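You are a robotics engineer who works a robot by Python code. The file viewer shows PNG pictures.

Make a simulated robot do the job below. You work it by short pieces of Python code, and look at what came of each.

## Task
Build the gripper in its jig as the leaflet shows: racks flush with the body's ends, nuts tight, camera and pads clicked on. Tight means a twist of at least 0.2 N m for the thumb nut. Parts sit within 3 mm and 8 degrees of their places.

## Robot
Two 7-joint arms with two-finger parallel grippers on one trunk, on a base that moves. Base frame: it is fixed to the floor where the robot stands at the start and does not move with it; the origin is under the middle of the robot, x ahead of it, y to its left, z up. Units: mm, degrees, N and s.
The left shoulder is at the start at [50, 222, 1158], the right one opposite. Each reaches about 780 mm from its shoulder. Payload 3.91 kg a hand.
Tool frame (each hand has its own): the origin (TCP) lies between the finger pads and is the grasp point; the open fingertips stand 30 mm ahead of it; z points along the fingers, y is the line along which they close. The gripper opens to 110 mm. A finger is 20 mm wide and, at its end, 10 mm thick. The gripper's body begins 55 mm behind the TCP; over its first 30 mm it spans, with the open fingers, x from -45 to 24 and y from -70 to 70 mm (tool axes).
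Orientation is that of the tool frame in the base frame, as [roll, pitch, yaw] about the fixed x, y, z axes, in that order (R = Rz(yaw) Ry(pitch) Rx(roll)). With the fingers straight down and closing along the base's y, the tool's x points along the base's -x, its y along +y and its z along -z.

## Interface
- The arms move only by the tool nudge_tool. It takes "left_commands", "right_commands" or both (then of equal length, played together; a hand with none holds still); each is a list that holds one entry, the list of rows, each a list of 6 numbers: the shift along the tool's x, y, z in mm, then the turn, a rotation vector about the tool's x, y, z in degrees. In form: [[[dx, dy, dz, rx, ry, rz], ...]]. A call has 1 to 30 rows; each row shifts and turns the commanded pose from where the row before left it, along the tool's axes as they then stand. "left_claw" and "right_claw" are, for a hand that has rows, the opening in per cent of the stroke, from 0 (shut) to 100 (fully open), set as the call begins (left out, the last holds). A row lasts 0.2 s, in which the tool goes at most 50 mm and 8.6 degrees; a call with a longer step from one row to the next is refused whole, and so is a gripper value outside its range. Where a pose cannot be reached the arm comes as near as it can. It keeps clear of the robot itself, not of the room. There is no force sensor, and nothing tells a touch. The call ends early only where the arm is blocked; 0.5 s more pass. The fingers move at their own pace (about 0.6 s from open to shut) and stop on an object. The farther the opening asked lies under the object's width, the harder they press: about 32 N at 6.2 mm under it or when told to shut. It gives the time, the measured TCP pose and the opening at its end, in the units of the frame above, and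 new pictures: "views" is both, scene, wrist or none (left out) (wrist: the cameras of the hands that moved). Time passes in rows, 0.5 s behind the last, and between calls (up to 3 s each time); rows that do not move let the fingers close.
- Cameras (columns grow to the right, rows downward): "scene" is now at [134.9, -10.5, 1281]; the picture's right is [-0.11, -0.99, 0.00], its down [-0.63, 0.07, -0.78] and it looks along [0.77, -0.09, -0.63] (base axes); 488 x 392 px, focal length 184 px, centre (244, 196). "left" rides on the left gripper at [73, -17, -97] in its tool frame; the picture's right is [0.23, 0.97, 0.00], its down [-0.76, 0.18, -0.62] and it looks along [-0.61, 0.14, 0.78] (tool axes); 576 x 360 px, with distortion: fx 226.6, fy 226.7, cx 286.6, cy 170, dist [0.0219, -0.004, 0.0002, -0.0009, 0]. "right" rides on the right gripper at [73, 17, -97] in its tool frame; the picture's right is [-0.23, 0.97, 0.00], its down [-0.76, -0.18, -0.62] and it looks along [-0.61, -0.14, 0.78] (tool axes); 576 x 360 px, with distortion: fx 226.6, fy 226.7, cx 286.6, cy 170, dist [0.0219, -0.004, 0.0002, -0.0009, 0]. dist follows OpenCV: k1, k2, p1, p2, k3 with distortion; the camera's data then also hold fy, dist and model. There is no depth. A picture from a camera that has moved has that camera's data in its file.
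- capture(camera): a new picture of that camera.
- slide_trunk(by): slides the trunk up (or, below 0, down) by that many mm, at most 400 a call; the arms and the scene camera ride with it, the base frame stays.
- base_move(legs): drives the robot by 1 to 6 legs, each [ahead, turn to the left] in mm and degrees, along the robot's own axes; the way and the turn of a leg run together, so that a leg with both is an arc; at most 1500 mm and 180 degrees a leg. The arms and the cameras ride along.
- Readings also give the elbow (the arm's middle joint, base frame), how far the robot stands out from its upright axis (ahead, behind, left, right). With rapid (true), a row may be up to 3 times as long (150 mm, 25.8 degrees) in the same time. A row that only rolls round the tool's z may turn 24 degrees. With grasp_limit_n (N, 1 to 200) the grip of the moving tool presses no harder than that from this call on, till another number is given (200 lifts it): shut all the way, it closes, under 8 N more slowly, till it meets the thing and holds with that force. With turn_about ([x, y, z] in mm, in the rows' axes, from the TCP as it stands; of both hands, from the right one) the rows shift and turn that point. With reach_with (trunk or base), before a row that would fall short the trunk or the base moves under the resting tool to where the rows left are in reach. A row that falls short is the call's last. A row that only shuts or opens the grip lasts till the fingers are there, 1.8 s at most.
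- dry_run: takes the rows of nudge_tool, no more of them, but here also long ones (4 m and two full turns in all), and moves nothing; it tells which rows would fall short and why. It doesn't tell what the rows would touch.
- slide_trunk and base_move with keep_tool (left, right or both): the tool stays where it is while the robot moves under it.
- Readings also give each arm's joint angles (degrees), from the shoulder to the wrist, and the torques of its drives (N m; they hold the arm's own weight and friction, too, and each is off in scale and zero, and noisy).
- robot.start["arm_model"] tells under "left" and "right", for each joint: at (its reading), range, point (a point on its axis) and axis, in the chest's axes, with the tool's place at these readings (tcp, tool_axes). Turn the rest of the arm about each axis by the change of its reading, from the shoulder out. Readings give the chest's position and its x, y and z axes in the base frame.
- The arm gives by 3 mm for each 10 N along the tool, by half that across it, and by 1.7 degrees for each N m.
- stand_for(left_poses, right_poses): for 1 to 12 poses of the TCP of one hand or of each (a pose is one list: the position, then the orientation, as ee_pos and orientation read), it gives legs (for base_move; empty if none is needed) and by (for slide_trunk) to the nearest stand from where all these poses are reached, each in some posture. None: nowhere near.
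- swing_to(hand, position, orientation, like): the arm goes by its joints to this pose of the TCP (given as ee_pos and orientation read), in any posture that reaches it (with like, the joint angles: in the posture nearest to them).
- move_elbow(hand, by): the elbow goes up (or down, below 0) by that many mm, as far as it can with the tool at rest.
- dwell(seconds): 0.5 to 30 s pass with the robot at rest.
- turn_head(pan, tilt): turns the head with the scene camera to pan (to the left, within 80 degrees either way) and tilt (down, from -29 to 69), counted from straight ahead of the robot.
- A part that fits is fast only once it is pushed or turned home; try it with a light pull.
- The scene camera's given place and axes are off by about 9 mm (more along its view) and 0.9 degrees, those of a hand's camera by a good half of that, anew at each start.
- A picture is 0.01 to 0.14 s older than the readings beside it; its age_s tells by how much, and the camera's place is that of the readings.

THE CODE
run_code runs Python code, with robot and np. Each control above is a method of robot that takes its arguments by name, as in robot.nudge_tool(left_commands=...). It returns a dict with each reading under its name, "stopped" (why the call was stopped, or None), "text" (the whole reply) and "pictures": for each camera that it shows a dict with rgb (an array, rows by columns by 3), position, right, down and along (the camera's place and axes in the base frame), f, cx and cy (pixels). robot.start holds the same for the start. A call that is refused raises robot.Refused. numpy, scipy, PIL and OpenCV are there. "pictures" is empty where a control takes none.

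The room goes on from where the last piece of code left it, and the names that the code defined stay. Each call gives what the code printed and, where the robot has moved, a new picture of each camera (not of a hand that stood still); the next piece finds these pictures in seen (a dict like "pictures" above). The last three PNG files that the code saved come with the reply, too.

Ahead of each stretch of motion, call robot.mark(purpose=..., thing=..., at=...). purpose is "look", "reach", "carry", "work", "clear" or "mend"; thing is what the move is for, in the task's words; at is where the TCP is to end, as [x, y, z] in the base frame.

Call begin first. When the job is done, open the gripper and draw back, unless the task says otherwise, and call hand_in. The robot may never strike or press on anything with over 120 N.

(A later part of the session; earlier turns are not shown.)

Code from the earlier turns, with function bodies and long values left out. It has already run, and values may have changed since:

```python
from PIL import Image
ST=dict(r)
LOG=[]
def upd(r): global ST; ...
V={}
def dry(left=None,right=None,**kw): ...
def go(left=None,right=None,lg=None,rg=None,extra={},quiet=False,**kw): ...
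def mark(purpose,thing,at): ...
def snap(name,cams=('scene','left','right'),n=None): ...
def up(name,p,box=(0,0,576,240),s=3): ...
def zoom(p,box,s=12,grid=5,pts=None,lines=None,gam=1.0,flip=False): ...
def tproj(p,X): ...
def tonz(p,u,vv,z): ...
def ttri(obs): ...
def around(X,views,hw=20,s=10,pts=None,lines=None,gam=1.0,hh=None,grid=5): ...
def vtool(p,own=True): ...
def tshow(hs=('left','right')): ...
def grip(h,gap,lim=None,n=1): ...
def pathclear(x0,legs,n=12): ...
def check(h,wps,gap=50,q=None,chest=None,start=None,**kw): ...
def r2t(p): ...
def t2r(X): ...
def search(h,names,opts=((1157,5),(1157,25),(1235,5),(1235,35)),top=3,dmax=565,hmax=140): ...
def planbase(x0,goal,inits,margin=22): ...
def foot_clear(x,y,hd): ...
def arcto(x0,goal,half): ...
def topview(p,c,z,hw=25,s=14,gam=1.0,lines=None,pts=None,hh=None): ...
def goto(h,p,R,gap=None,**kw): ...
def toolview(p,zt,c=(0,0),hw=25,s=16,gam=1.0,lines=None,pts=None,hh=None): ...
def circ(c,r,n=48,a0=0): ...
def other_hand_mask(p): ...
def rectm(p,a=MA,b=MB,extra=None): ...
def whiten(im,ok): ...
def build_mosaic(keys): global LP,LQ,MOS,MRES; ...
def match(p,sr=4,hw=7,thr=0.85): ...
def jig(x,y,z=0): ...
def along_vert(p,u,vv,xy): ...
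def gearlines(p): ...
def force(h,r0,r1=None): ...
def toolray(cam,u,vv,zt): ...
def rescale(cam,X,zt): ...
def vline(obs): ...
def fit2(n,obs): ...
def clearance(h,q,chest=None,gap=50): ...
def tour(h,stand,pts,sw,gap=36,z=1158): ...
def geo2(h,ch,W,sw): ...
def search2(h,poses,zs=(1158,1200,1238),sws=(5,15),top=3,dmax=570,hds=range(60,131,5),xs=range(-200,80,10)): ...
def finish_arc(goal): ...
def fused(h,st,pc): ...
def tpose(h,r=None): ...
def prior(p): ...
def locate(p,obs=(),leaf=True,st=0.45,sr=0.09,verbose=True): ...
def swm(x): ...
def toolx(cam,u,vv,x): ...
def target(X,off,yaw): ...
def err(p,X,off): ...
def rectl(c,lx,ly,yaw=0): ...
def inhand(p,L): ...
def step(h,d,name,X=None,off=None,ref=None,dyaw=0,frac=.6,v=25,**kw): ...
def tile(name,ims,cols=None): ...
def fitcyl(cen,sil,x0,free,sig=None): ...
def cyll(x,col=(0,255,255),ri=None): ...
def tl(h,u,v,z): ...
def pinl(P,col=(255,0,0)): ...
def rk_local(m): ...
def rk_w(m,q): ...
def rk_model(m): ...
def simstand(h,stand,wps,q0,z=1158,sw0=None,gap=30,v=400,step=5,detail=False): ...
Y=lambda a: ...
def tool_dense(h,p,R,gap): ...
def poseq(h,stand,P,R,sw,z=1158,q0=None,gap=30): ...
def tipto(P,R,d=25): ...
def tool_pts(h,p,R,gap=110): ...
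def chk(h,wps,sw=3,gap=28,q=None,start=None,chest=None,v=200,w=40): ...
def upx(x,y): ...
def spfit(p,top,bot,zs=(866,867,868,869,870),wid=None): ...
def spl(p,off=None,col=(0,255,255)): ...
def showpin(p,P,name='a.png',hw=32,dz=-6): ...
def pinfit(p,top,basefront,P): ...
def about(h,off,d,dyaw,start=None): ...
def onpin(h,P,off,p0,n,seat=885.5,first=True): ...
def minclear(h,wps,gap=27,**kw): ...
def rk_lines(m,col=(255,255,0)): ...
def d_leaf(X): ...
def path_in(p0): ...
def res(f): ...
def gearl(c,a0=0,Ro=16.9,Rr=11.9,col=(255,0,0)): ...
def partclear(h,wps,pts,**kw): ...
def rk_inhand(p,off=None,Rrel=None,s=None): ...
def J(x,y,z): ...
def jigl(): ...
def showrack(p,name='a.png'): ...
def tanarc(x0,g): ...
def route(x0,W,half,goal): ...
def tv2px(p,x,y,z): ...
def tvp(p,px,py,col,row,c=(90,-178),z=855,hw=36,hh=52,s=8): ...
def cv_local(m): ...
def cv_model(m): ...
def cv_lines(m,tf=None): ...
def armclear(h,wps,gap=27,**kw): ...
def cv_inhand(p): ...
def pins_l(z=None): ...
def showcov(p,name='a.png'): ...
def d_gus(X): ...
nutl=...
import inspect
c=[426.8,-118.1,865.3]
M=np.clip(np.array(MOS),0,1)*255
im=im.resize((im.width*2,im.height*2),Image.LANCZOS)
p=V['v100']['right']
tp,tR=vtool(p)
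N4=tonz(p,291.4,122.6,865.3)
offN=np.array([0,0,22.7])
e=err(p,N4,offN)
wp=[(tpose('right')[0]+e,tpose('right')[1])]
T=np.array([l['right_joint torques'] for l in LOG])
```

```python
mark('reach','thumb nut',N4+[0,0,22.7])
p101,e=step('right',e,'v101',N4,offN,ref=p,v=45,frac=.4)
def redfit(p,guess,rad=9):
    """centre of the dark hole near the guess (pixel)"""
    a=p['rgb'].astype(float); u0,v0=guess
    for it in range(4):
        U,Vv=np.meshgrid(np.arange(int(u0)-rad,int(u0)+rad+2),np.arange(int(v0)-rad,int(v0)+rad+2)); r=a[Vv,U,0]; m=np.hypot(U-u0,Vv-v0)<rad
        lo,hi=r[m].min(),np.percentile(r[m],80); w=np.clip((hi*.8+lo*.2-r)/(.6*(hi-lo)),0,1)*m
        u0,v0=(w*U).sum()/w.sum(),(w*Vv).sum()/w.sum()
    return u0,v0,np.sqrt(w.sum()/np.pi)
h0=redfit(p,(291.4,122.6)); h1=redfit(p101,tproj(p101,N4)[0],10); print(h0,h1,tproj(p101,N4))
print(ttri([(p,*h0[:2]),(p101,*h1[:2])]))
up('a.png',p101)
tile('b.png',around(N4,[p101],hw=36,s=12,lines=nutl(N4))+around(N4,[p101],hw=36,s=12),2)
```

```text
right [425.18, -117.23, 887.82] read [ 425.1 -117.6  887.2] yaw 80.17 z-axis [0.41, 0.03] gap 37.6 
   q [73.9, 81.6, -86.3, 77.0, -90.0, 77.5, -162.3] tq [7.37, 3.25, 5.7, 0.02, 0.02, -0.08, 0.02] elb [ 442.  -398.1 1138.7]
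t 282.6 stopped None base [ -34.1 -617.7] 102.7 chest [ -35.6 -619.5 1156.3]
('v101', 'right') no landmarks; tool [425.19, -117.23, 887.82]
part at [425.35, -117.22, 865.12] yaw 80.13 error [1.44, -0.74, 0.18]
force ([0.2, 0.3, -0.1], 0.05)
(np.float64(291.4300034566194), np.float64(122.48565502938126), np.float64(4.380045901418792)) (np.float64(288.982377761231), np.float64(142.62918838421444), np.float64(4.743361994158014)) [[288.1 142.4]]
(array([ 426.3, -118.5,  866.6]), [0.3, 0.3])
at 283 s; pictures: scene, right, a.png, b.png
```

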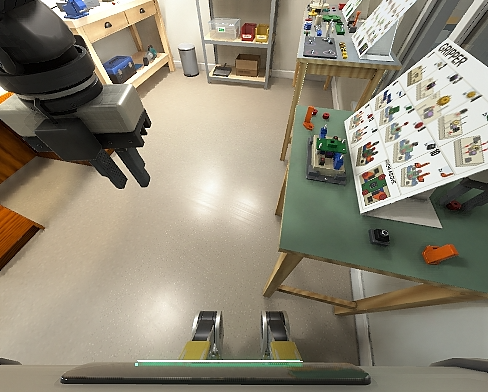

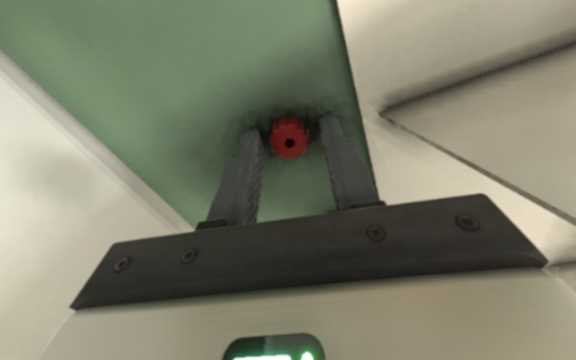

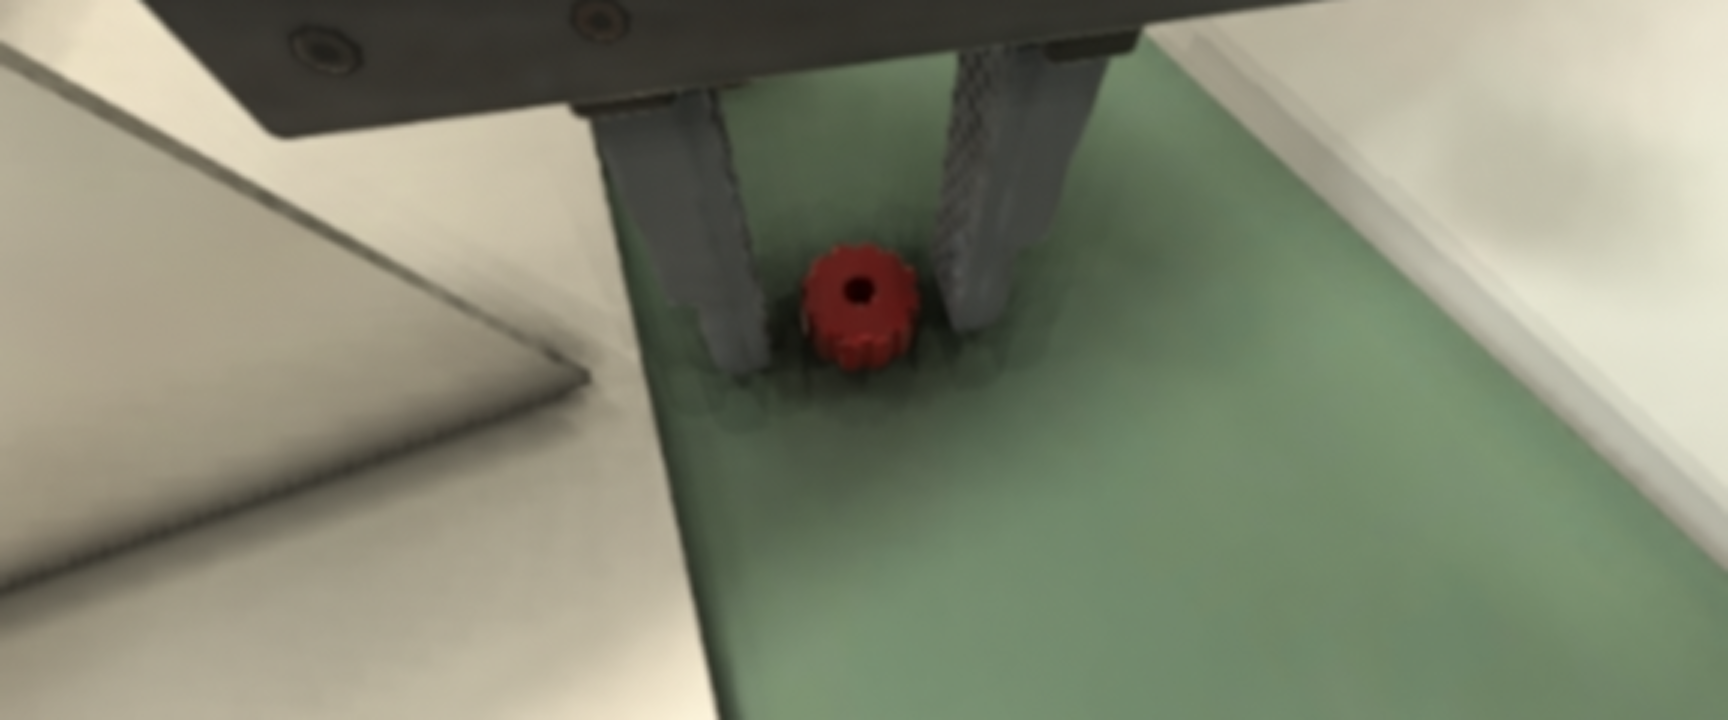

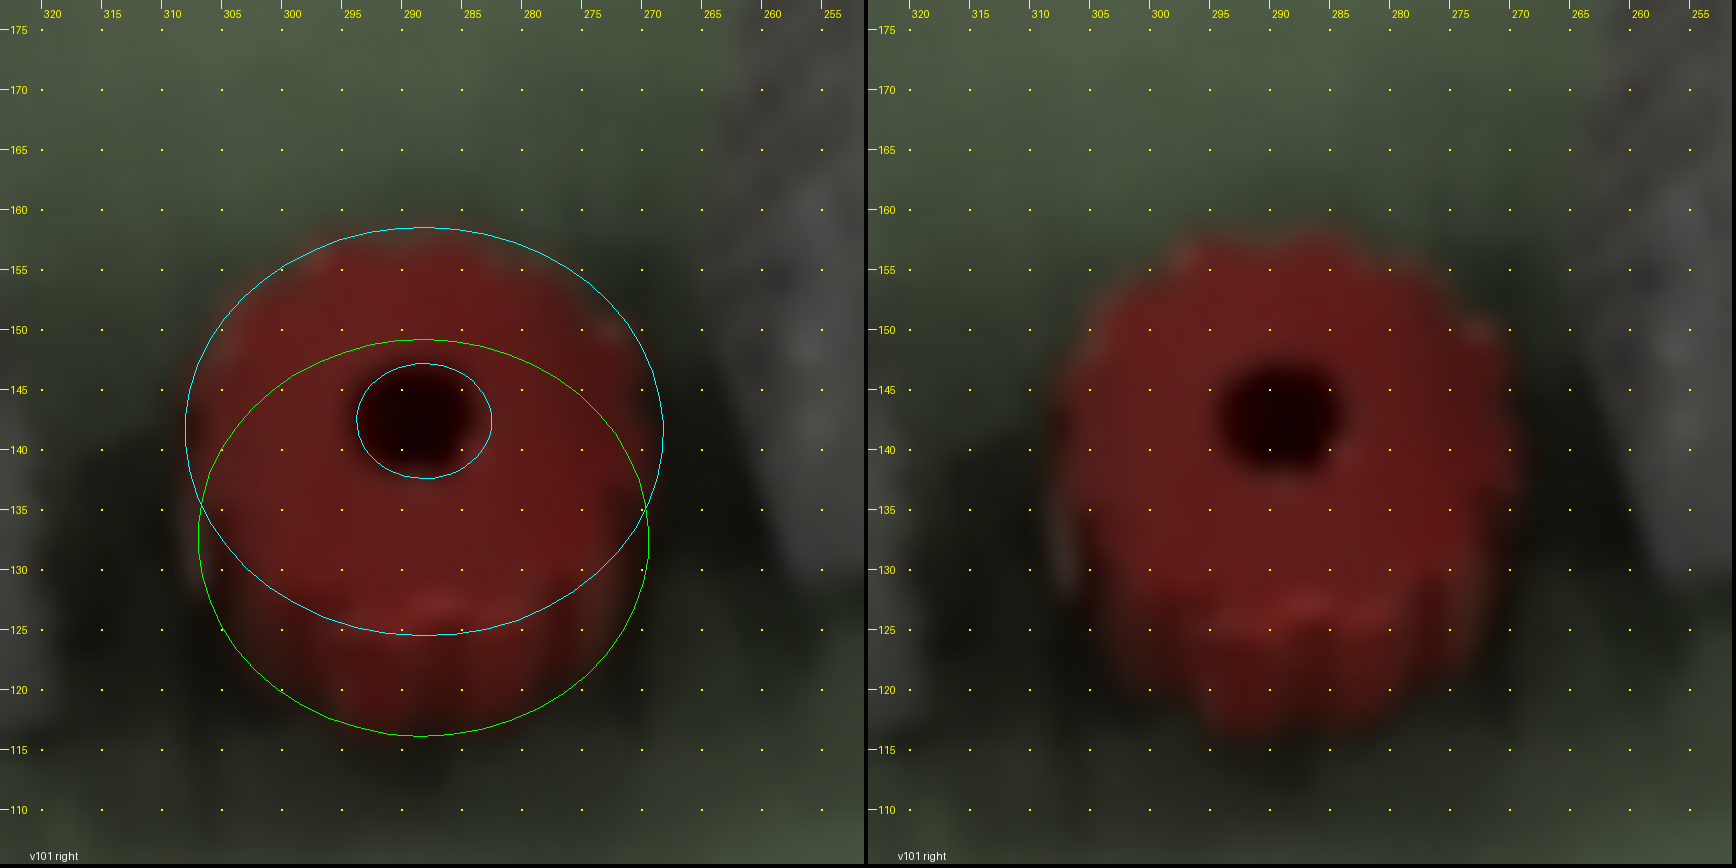

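```python
print(toolray('right',*h1[:2],22.5))
grip('right',0,lim=30)
p102=snap('v102',('right',))['right']; locate(p102)
h2=redfit(p102,h1[:2],10); print(h2,toolray('right',*h2[:2],22.5)); print(force('right',p101['st']))
c=tonz(p102,*h2[:2],865.3)
tile('b.png',around(c,[p102],hw=40,s=11,lines=nutl(c))+around(c,[p102],hw=40,s=11,gam=.7),2)
```

```text
[ 0.3 -1.  22.5]
right [424.95, -117.47, 887.57] read [ 425.  -117.7  887.1] yaw 80.17 z-axis [0.41, 0.04] gap 23.3 
   q [73.8, 81.6, -86.3, 77.1, -90.0, 77.5, -162.3] tq [7.4, 3.54, 5.82, -0.52, 0.01, -0.01, 0.0] elb [ 442.  -398.1 1138.7]
t 283.2 stopped None base [ -34.1 -617.7] 102.7 chest [ -35.7 -619.6 1156.3]
('v102', 'right') no landmarks; tool [424.95, -117.48, 887.57]
(np.float64(290.6345388475515), np.float64(142.66369614120092), np.float64(4.810252196288773)) [ 0.  -0.  22.5]
([-0.4, 0.3, -0.7], -0.01)
at 283 s; pictures: scene, right, b.png
```

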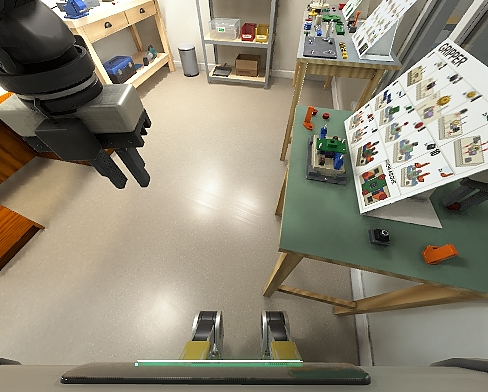

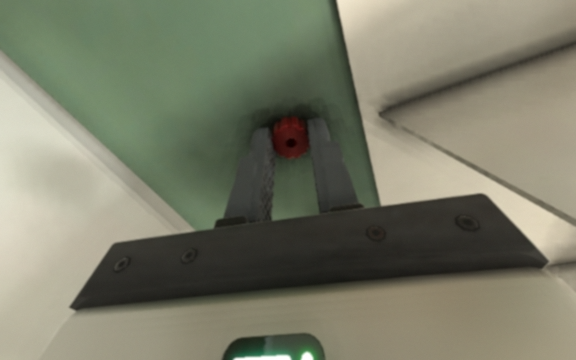

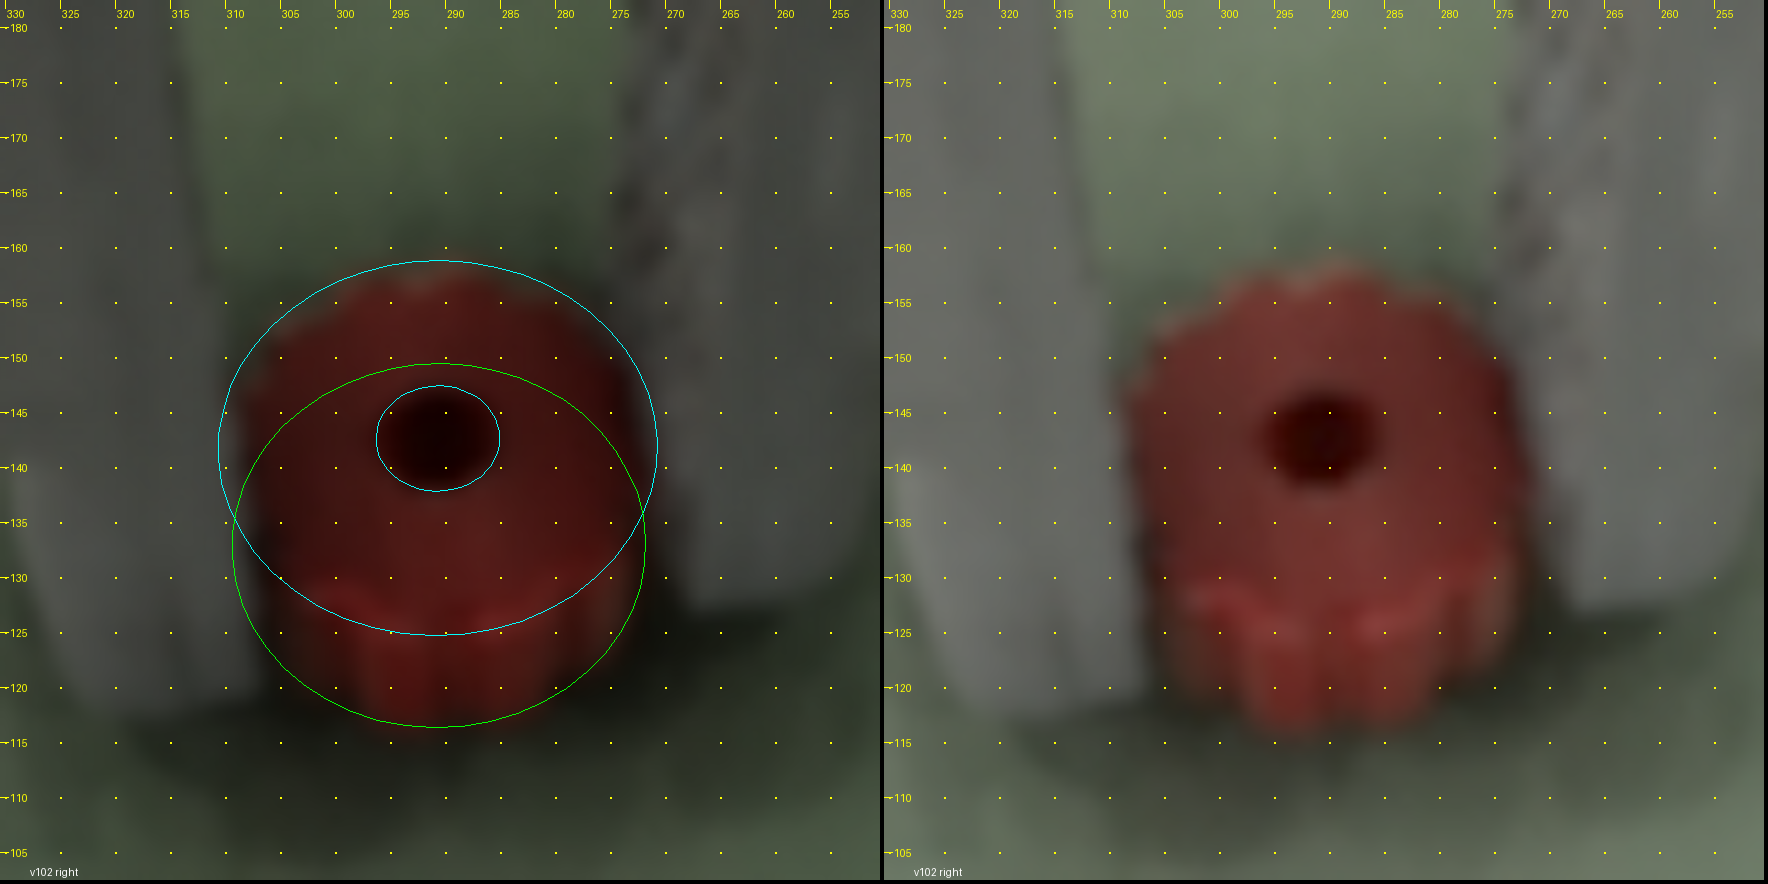

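```python
PFR=np.array([*J(-33.5,-17,0)[:2],923.]); PBL=np.array([*J(33.5,17,0)[:2],923.]); print(PFR,PBL)
offB=np.array([0,0,36.9]); offT=np.array([0,0,22.5])
p0,R0=tpose('right')
wp=[(p0+[3,0,45],Y(80),120),((430,-262,985),Y(80)),((330,-292,1003),Y(80)),((215,-280,1005),Y(82)),((120,-165,1003),Y(95)),((PFR[0],PFR[1],990),Y(108))]
check('right',wp,gap=24,v=200); print(armclear('right',wp,gap=24,v=200),minclear('right',wp,gap=24,v=200)); dry(right=wp,v=200)
```

```text
[ 70.4 -20.9 923. ] [137.4  12.9 923. ]
right ik err 0.1 0.0 clear arm/tool/wall [13.2 13.1 51.5] joint margins [83. 35. 61.  7. 68. 15.  9.] end q [  87.   33.  -79.   66.  -96.   97. -153.] elbow [ 257.7 -237.8 1145.1]
(array([13.2, 13.1, 51.5]), array([ 90., -78., 995.])) [  13.1  424.9 -117.5  887.6]
rows 21 every row is in reach
at 283 s; pictures: scene
```

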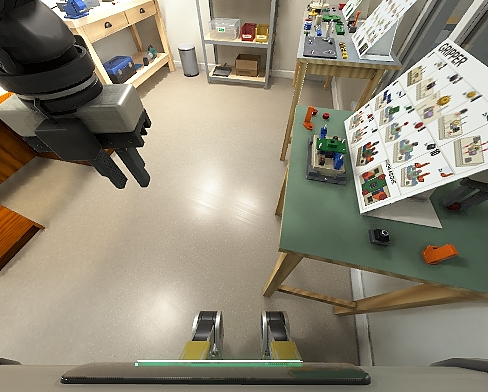

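```python
mark('carry','thumb nut',[PFR[0],PFR[1],923+36.9])
go(right=wp,v=200)
p103=snap('v103',('right',))['right']; locate(p103)
h3=redfit(p103,h2[:2],10); print(h3,toolray('right',*h3[:2],22.5)); e=err(p103,PFR,offB)
up('a.png',p103,box=(0,0,576,240))
tile('b.png',around(PFR+[0,0,5],[p103],hw=42,s=11,lines=pinl(PFR)+[(circ([PFR[0],PFR[1],911],2.9),(0,255,255))])+around(PFR+[0,0,5],[p103],hw=42,s=11,gam=.8),2)
```

```text
right [70.87, -19.73, 991.03] read [ 71.9 -21.4 991.2] yaw 108.00 z-axis [-0.09, -0.06] gap 23.3 
   q [88.0, 33.5, -81.1, 66.4, -94.6, 96.3, -153.0] tq [15.61, 0.59, 5.59, 0.56, -0.03, -0.08, 0.07] elb [ 258.3 -235.2 1149.3]
t 287.9 stopped None base [ -34.1 -617.7] 102.7 chest [ -35.6 -617.9 1157.3]
('v103', 'right') n 100 corr [-1.  -0.4  0.8] rms 0.11 pts [] tool [69.61, -20.15, 991.92]
(np.float64(290.80151336013245), np.float64(142.80491842043037), np.float64(4.809306035969846)) [-0.1  0.1 22.5]
part at [69.48, -20.15, 955.02] yaw 108.07 error [0.88, -0.76, -32.02]
at 288 s; pictures: scene, right, a.png, b.png
```

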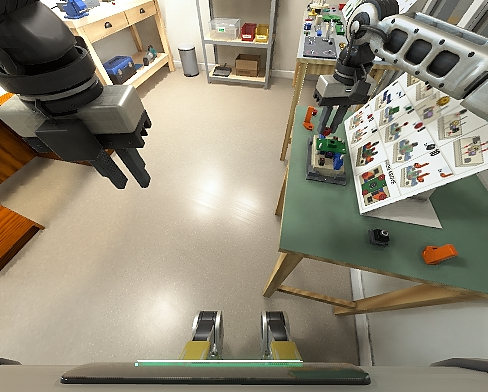

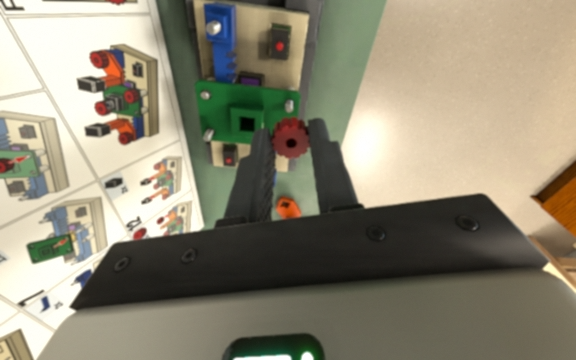

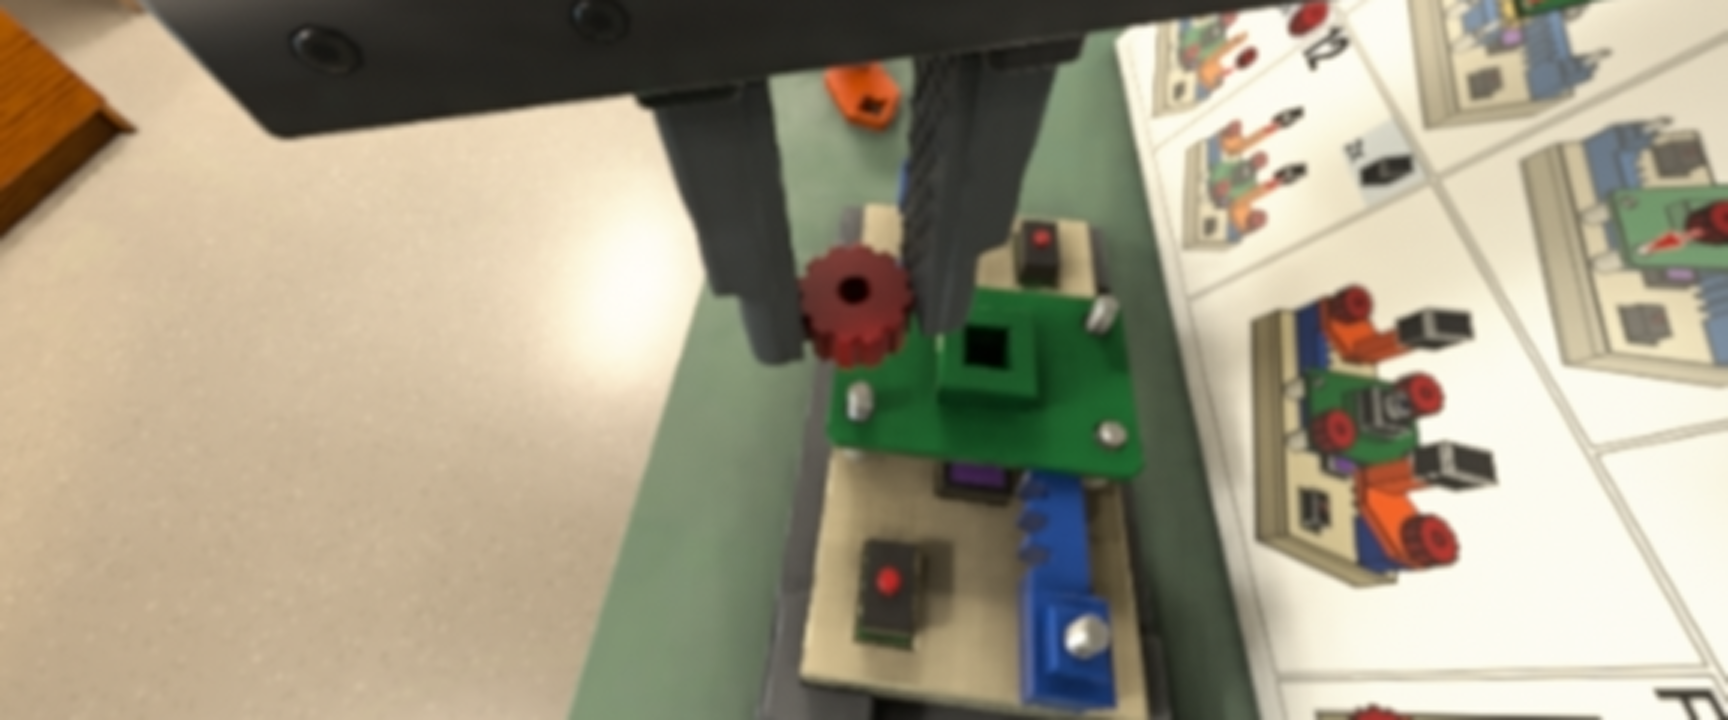

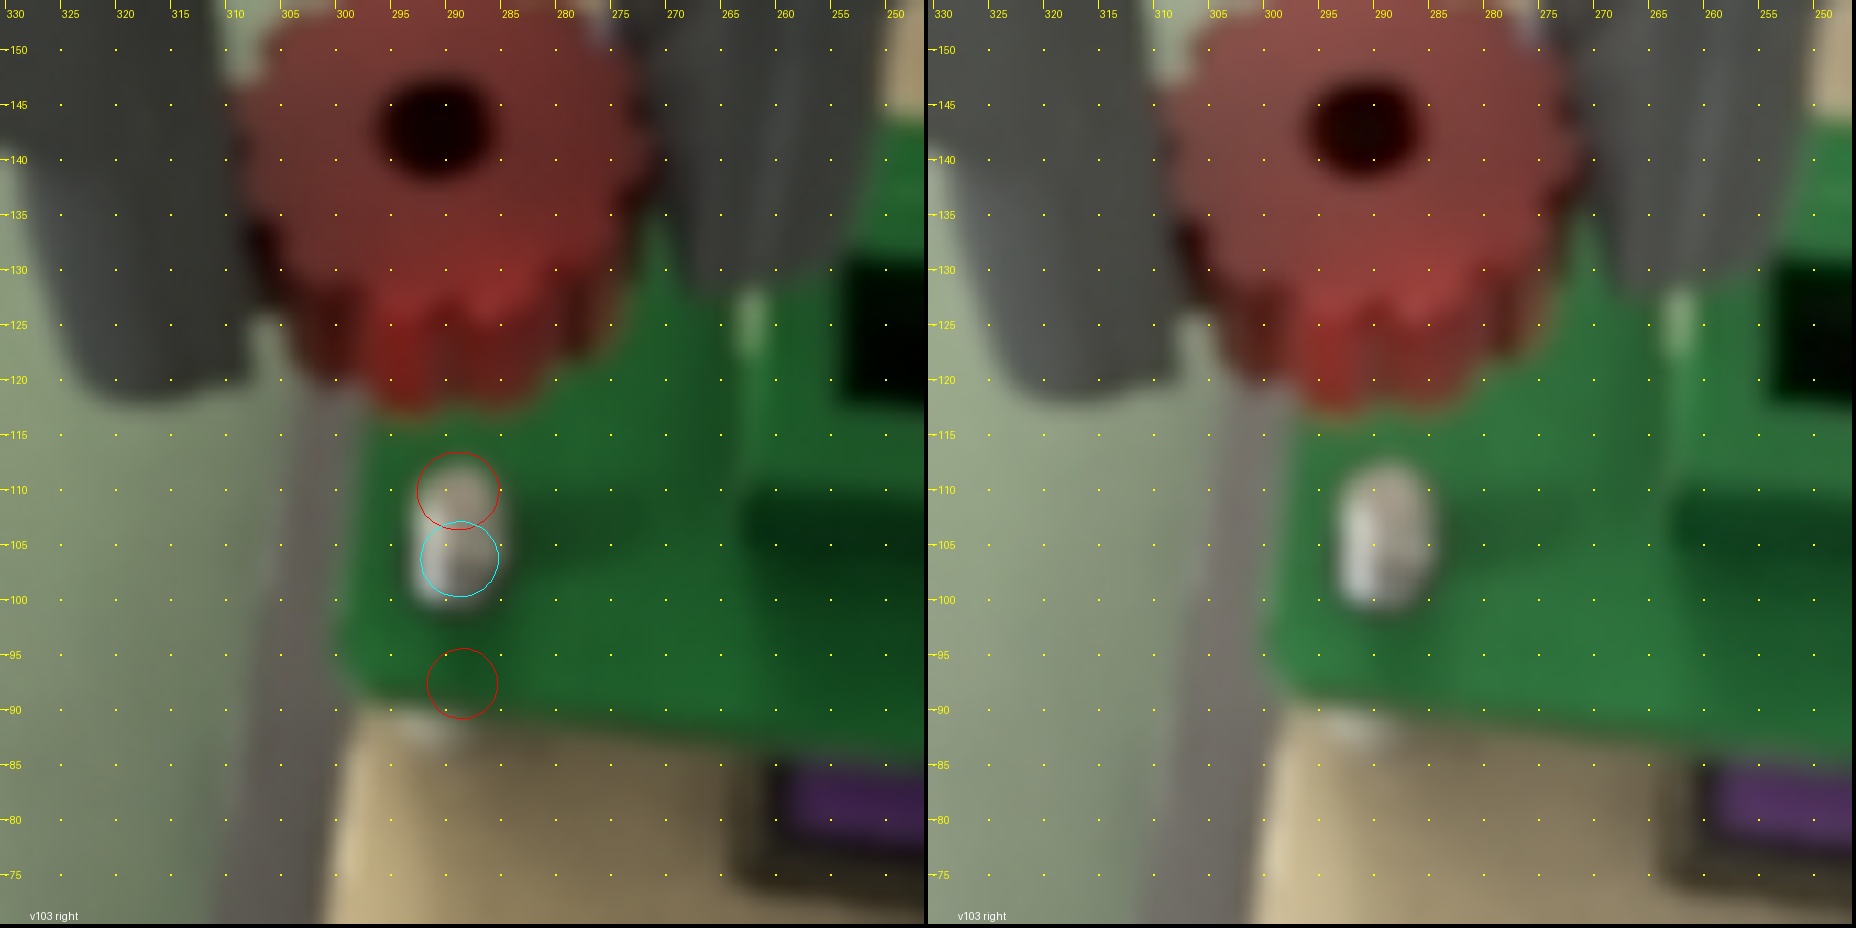

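```python
PFR=np.array([70.4,-21.2,923.]); offB=np.array([-0.1,0.1,36.9])
e=err(p103,PFR,offB)
p104,e=step('right',e+[0,0,1.5],'v104',PFR,offB,ref=p103,v=50,frac=.6)
print(redfit(p104,h2[:2],10))
up('a.png',p104)
```

```text
part at [69.35, -20.08, 955.02] yaw 108.07 error [1.05, -1.12, -32.02]
right [71.75, -20.35, 961.42] read [ 72.  -21.7 962.2] yaw 107.91 z-axis [-0.22, -0.09] gap 23.3 
   q [85.0, 34.2, -82.0, 67.3, -95.7, 93.1, -152.7] tq [14.95, -0.03, 5.72, 0.56, -0.01, -0.06, 0.02] elb [ 262.6 -238.9 1138.6]
t 289.3 stopped None base [ -34.1 -617.7] 102.7 chest [ -35.6 -617.9 1157.3]
('v104', 'right') n 78 corr [-0.4 -1.1  0.5] rms 0.11 pts [] tool [71.31, -21.44, 961.97]
part at [71.05, -21.4, 925.07] yaw 107.93 error [-0.65, 0.2, -2.07]
force ([0.2, 0.2, 0.5], -0.05)
(np.float64(290.79108054138004), np.float64(142.7685822054582), np.float64(4.8180866380362755))
at 289 s; pictures: scene, right, a.png
```

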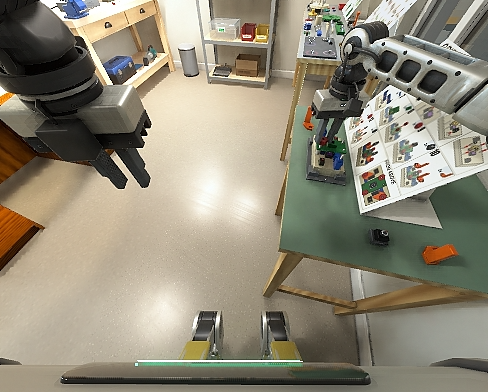

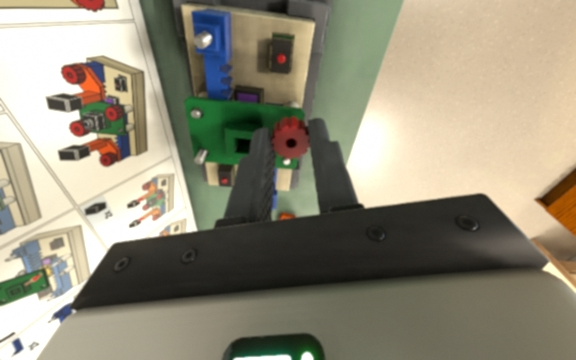

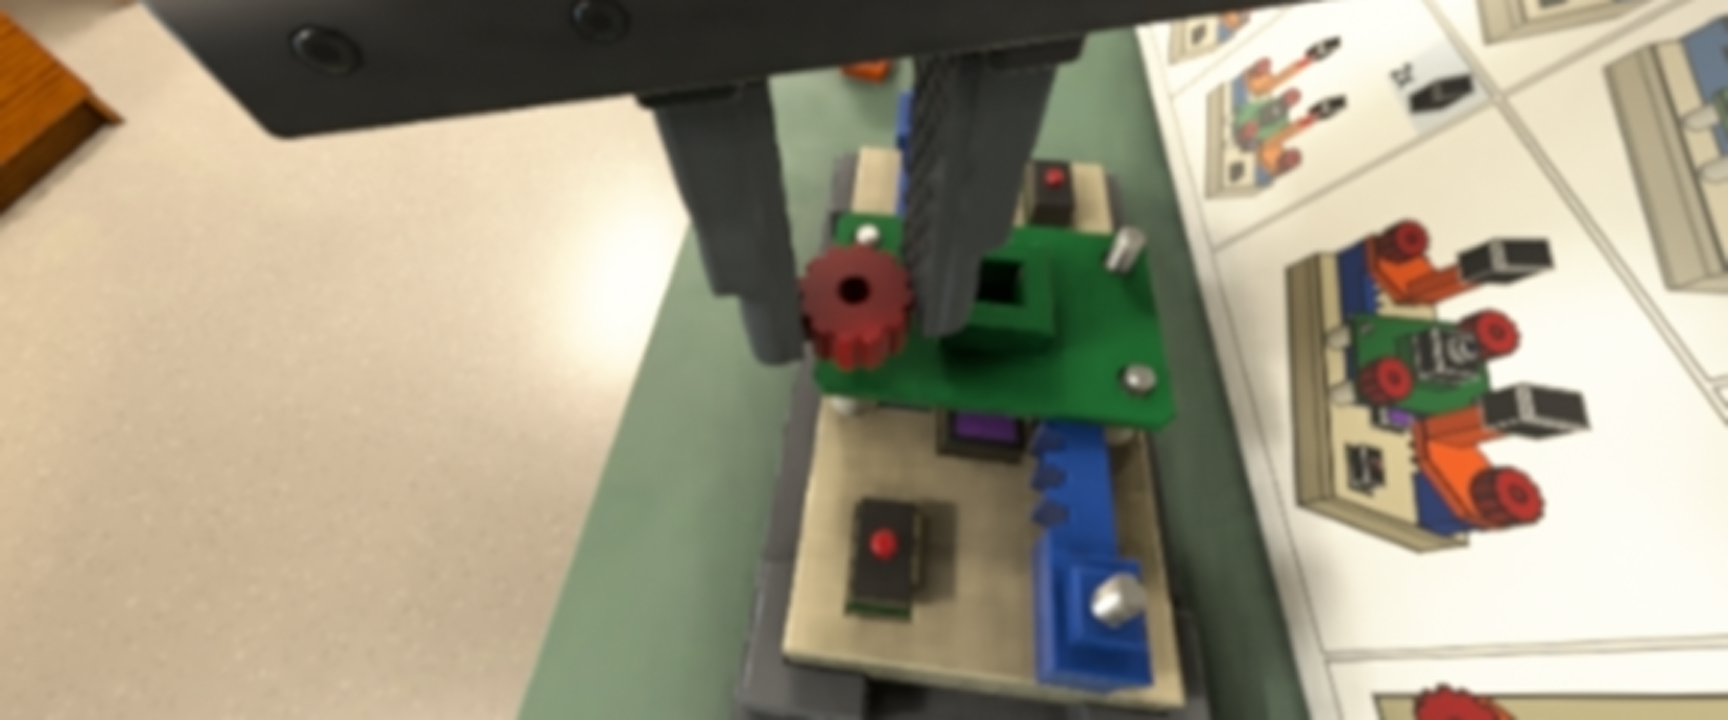

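```python
p105,e=step('right',e+[0,0,-5],'v105',PFR,offB,ref=p104,v=20,frac=.15)
print(redfit(p105,h2[:2],10))
up('a.png',p105)
```

```text
right [71.04, -20.28, 955.32] read [ 70.6 -21.6 955.5] yaw 107.95 z-axis [-0.34, -0.12] gap 23.3 
   q [84.4, 34.1, -82.1, 67.0, -95.9, 92.4, -153.0] tq [14.55, 1.76, 5.43, 0.27, -0.3, 0.04, -0.06] elb [ 263.2 -237.7 1134.3]
t 290.3 stopped None base [ -34.2 -617.7] 102.7 chest [ -35.8 -617.9 1157.3]
('v105', 'right') n 76 corr [ 0.1 -0.6  0.5] rms 0.10 pts [] tool [71.22, -20.84, 955.83]
part at [70.94, -20.83, 918.93] yaw 108.00 error [-0.54, -0.37, 4.07]
force ([-1.7, -0.8, 0.7], -0.08)
(np.float64(290.80803976658734), np.float64(142.7691808947482), np.float64(4.8122286632196944))
at 290 s; pictures: scene, right, a.png
```

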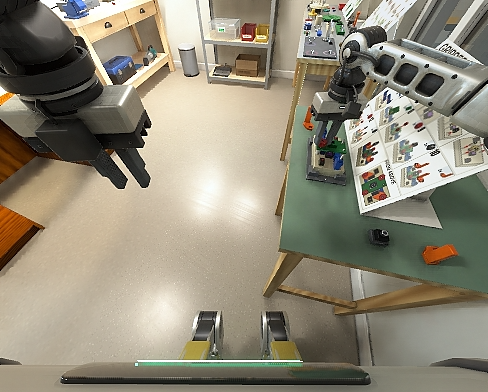

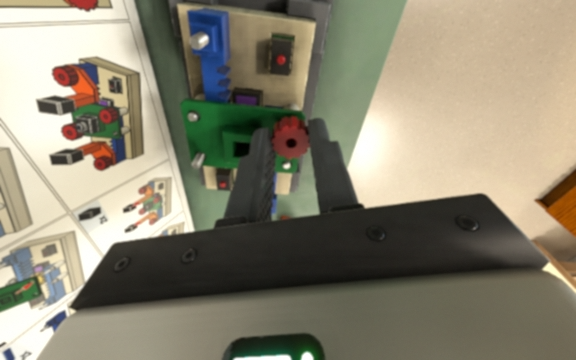

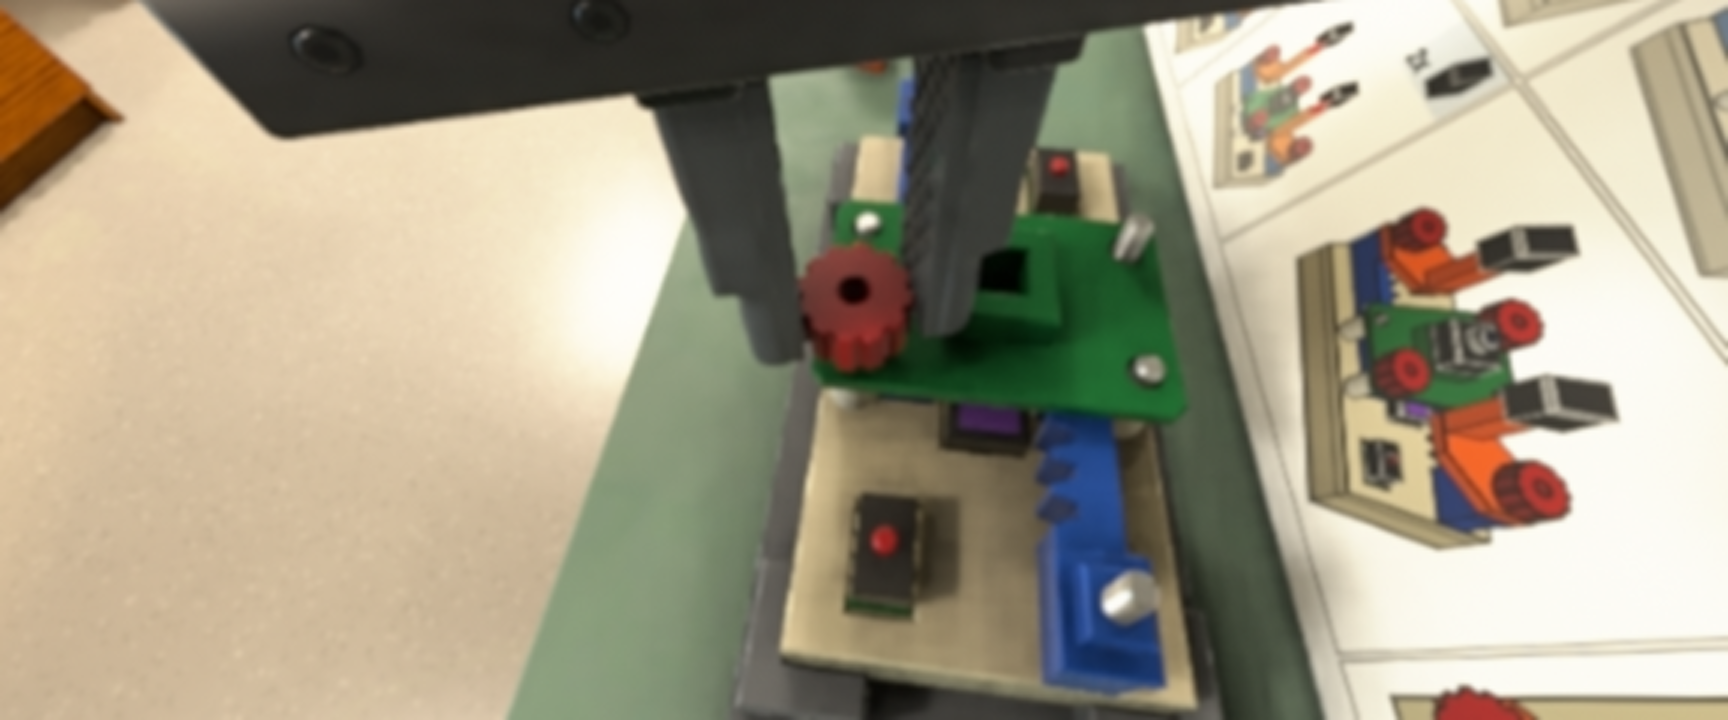

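```python
p106,e=step('right',[-.5,-.3,-3.5],'v106',PFR,offB,ref=p104,v=20,frac=.15)
print(redfit(p106,h2[:2],10))
tile('b.png',around(PFR+[0,0,0],[p106],hw=42,s=11,gam=.8),1)
```

```text
right [71.93, -20.65, 952.7] read [ 73.1 -22.4 953.4] yaw 107.86 z-axis [-0.07, -0.01] gap 23.0 
   q [84.1, 34.0, -82.2, 67.0, -96.2, 92.1, -152.8] tq [13.13, 0.15, 4.28, 0.15, -0.1, 0.02, 0.04] elb [ 265.7 -239.8 1134. ]
t 291.1 stopped None base [ -34.1 -617.7] 102.7 chest [ -35.7 -618.3 1157.4]
('v106', 'right') n 77 corr [-0.7 -0.5  0.4] rms 0.10 pts [] tool [71.14, -21.11, 953.12]
part at [70.94, -21.01, 916.22] yaw 107.94 error [-0.54, -0.19, 6.78]
force ([-0.7, -0.1, 4.2], 0.02)
(np.float64(290.55886853495394), np.float64(142.88646001836227), np.float64(4.830691815760146))
at 291 s; pictures: scene, b.png
```

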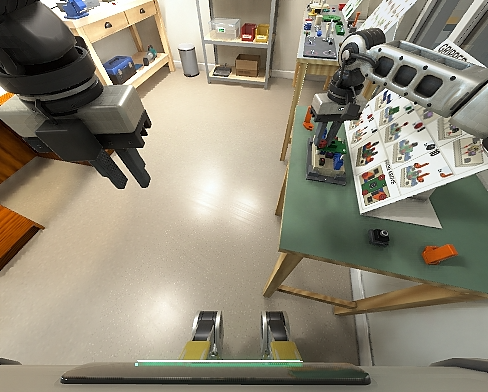

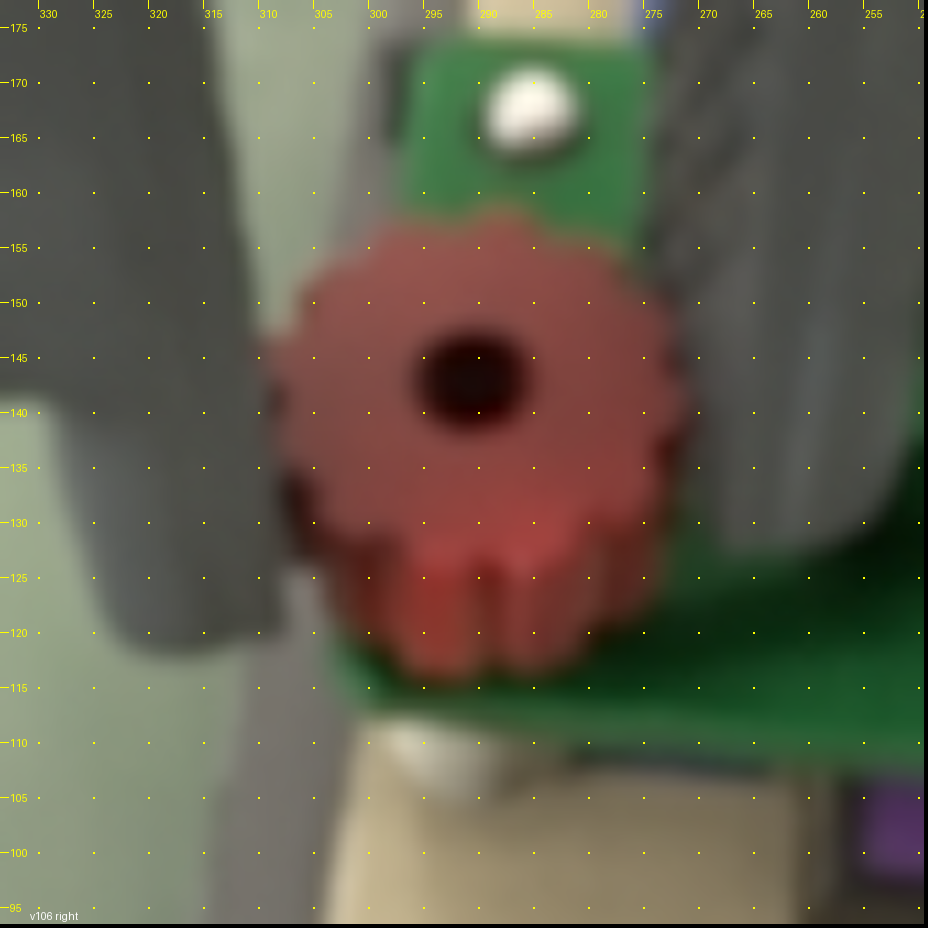

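```python
def roll(h,deg,per=16,dz=0,gap=None,extra={}):
    n=int(np.ceil(abs(deg)/per)); rows=[[0.,0.,dz/n,0.,0.,deg/n]]*n
    for i in range(0,n,30):
        a={h+'_commands':[rows[i:i+30]]}
        if gap is not None: a[h+'_claw']=gap/1.1
        r=upd(robot.nudge_tool(**a,**extra))
        if r['stopped']: print('STOPPED',r['text']); break
    tshow((h,))
def nutcheck(h,name,ref,P,off,guess):
    p=snap(name,(h,))[h]; locate(p); e=err(p,P,off); hh=redfit(p,guess,10); print('hole',np.round(hh,2),'force',force(h,ref['st']),'tq7',ST[h+'_joint torques'][6],'tips z %.1f'%(vtool(p)[0][2]-29.7)); return p,e
mark('work','thumb nut',[PFR[0],PFR[1],948])
roll('right',96,per=12)
p107,e=nutcheck('right','v107',p104,PFR,offB,h2[:2])
up('a.png',p107)
```

```text
right [71.8, -20.87, 952.46] read [ 73.2 -22.4 953.1] yaw 12.03 z-axis [0.01, 0.13] gap 23.0 
   q [83.7, 33.9, -81.4, 67.1, -96.9, 92.6, -56.9] tq [13.53, 0.28, 4.78, 0.0, 0.04, -0.14, 0.05] elb [ 262.2 -241.8 1134.1]
t 293.2 stopped None base [ -34.1 -617.7] 102.7 chest [ -35.6 -618.2 1157.1]
('v107', 'right') n 8 corr [ 0.  -0.  -0.1] rms 0.14 pts [] tool [71.8, -20.83, 952.3]
part at [71.9, -20.63, 915.4] yaw 12.03 error [-1.5, -0.57, 7.6]
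hole [290.2 141.9   4.5] force ([0.1, -0.3, 3.3], 0.04) tq7 0.05 tips z 922.6
at 293 s; pictures: scene, right, a.png
```

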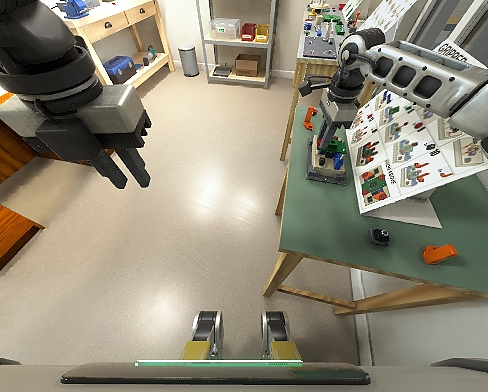

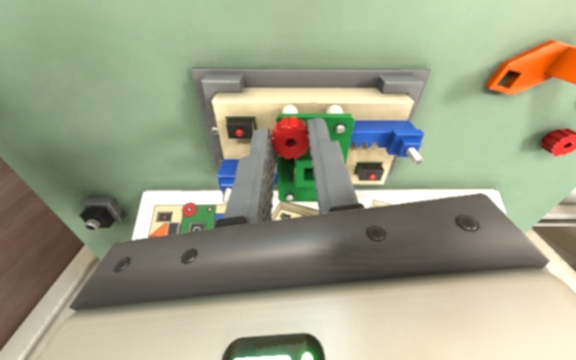

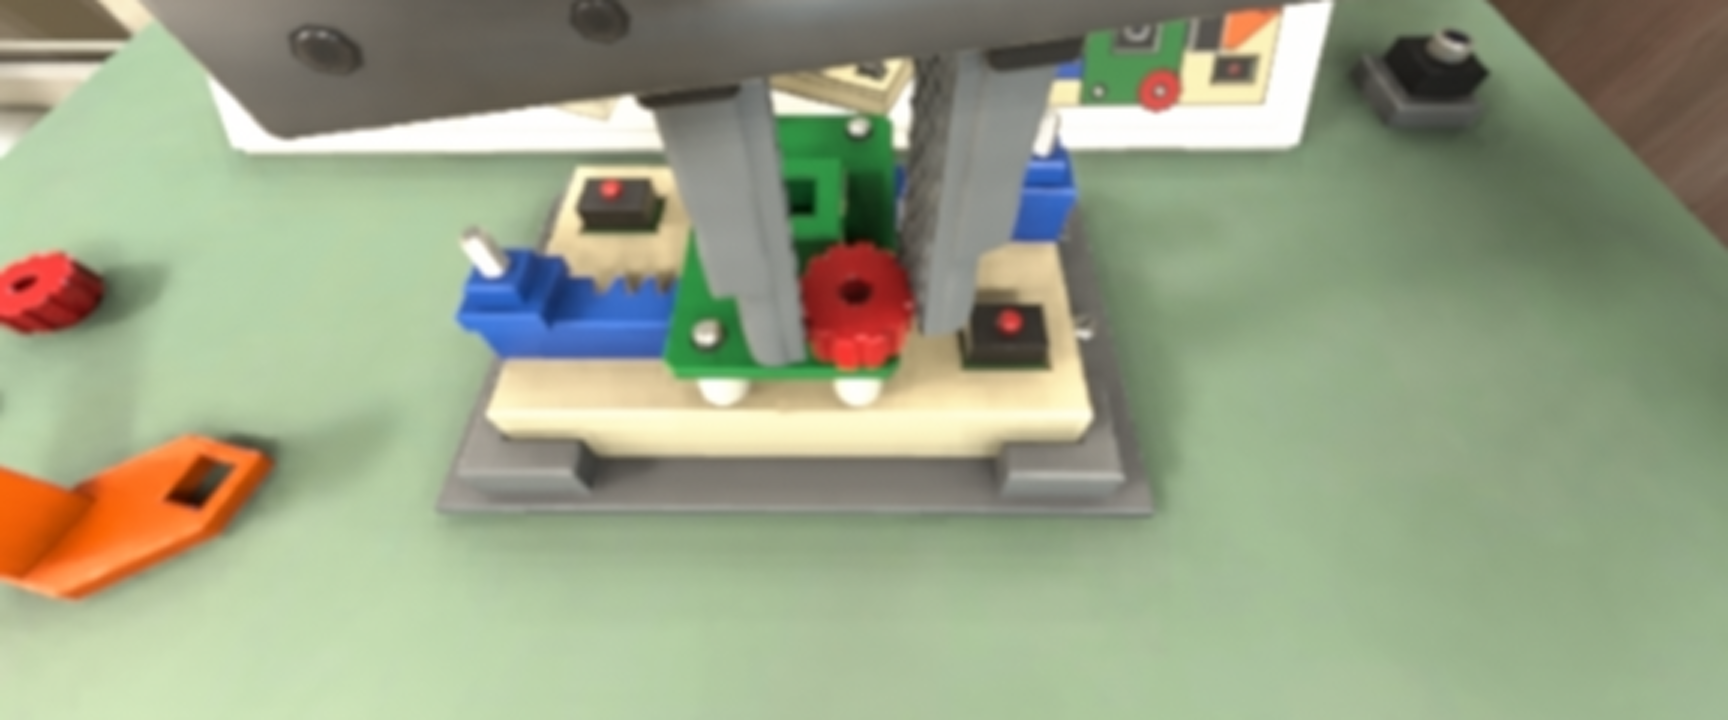

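```python
roll('right',222,per=18)
p108,e=nutcheck('right','v108',p104,PFR,offB,h2[:2])
up('a.png',p108)
tile('b.png',[zoom(p107,(195,110,235,150),s=18,flip=True)]+around(PFR+[0,0,-3],[p107],hw=36,s=10,gam=.8),2)
```

```text
right [71.57, -20.4, 951.79] read [ 72.3 -22.  952.5] yaw 149.80 z-axis [0.02, 0.02] gap 23.0 
   q [78.5, 32.9, -71.9, 67.1, -103.6, 96.9, 164.5] tq [13.4, 0.22, 4.85, 0.99, 0.26, -0.12, 0.08] elb [ 260.8 -243.5 1111.4]
t 296.3 stopped None base [ -34.1 -617.7] 102.7 chest [ -35.5 -618.1 1157.1]
('v108', 'right') n 19 corr [-0.3 -0.6  0.2] rms 0.25 pts [] tool [71.15, -21.02, 952.01]
part at [71.0, -20.97, 915.11] yaw 149.90 error [-0.6, -0.23, 7.89]
hole [289.7 141.2   5. ] force ([1.1, 0.8, 3.0], 0.06) tq7 0.08 tips z 922.3
at 296 s; pictures: scene, right, a.png, b.png
```

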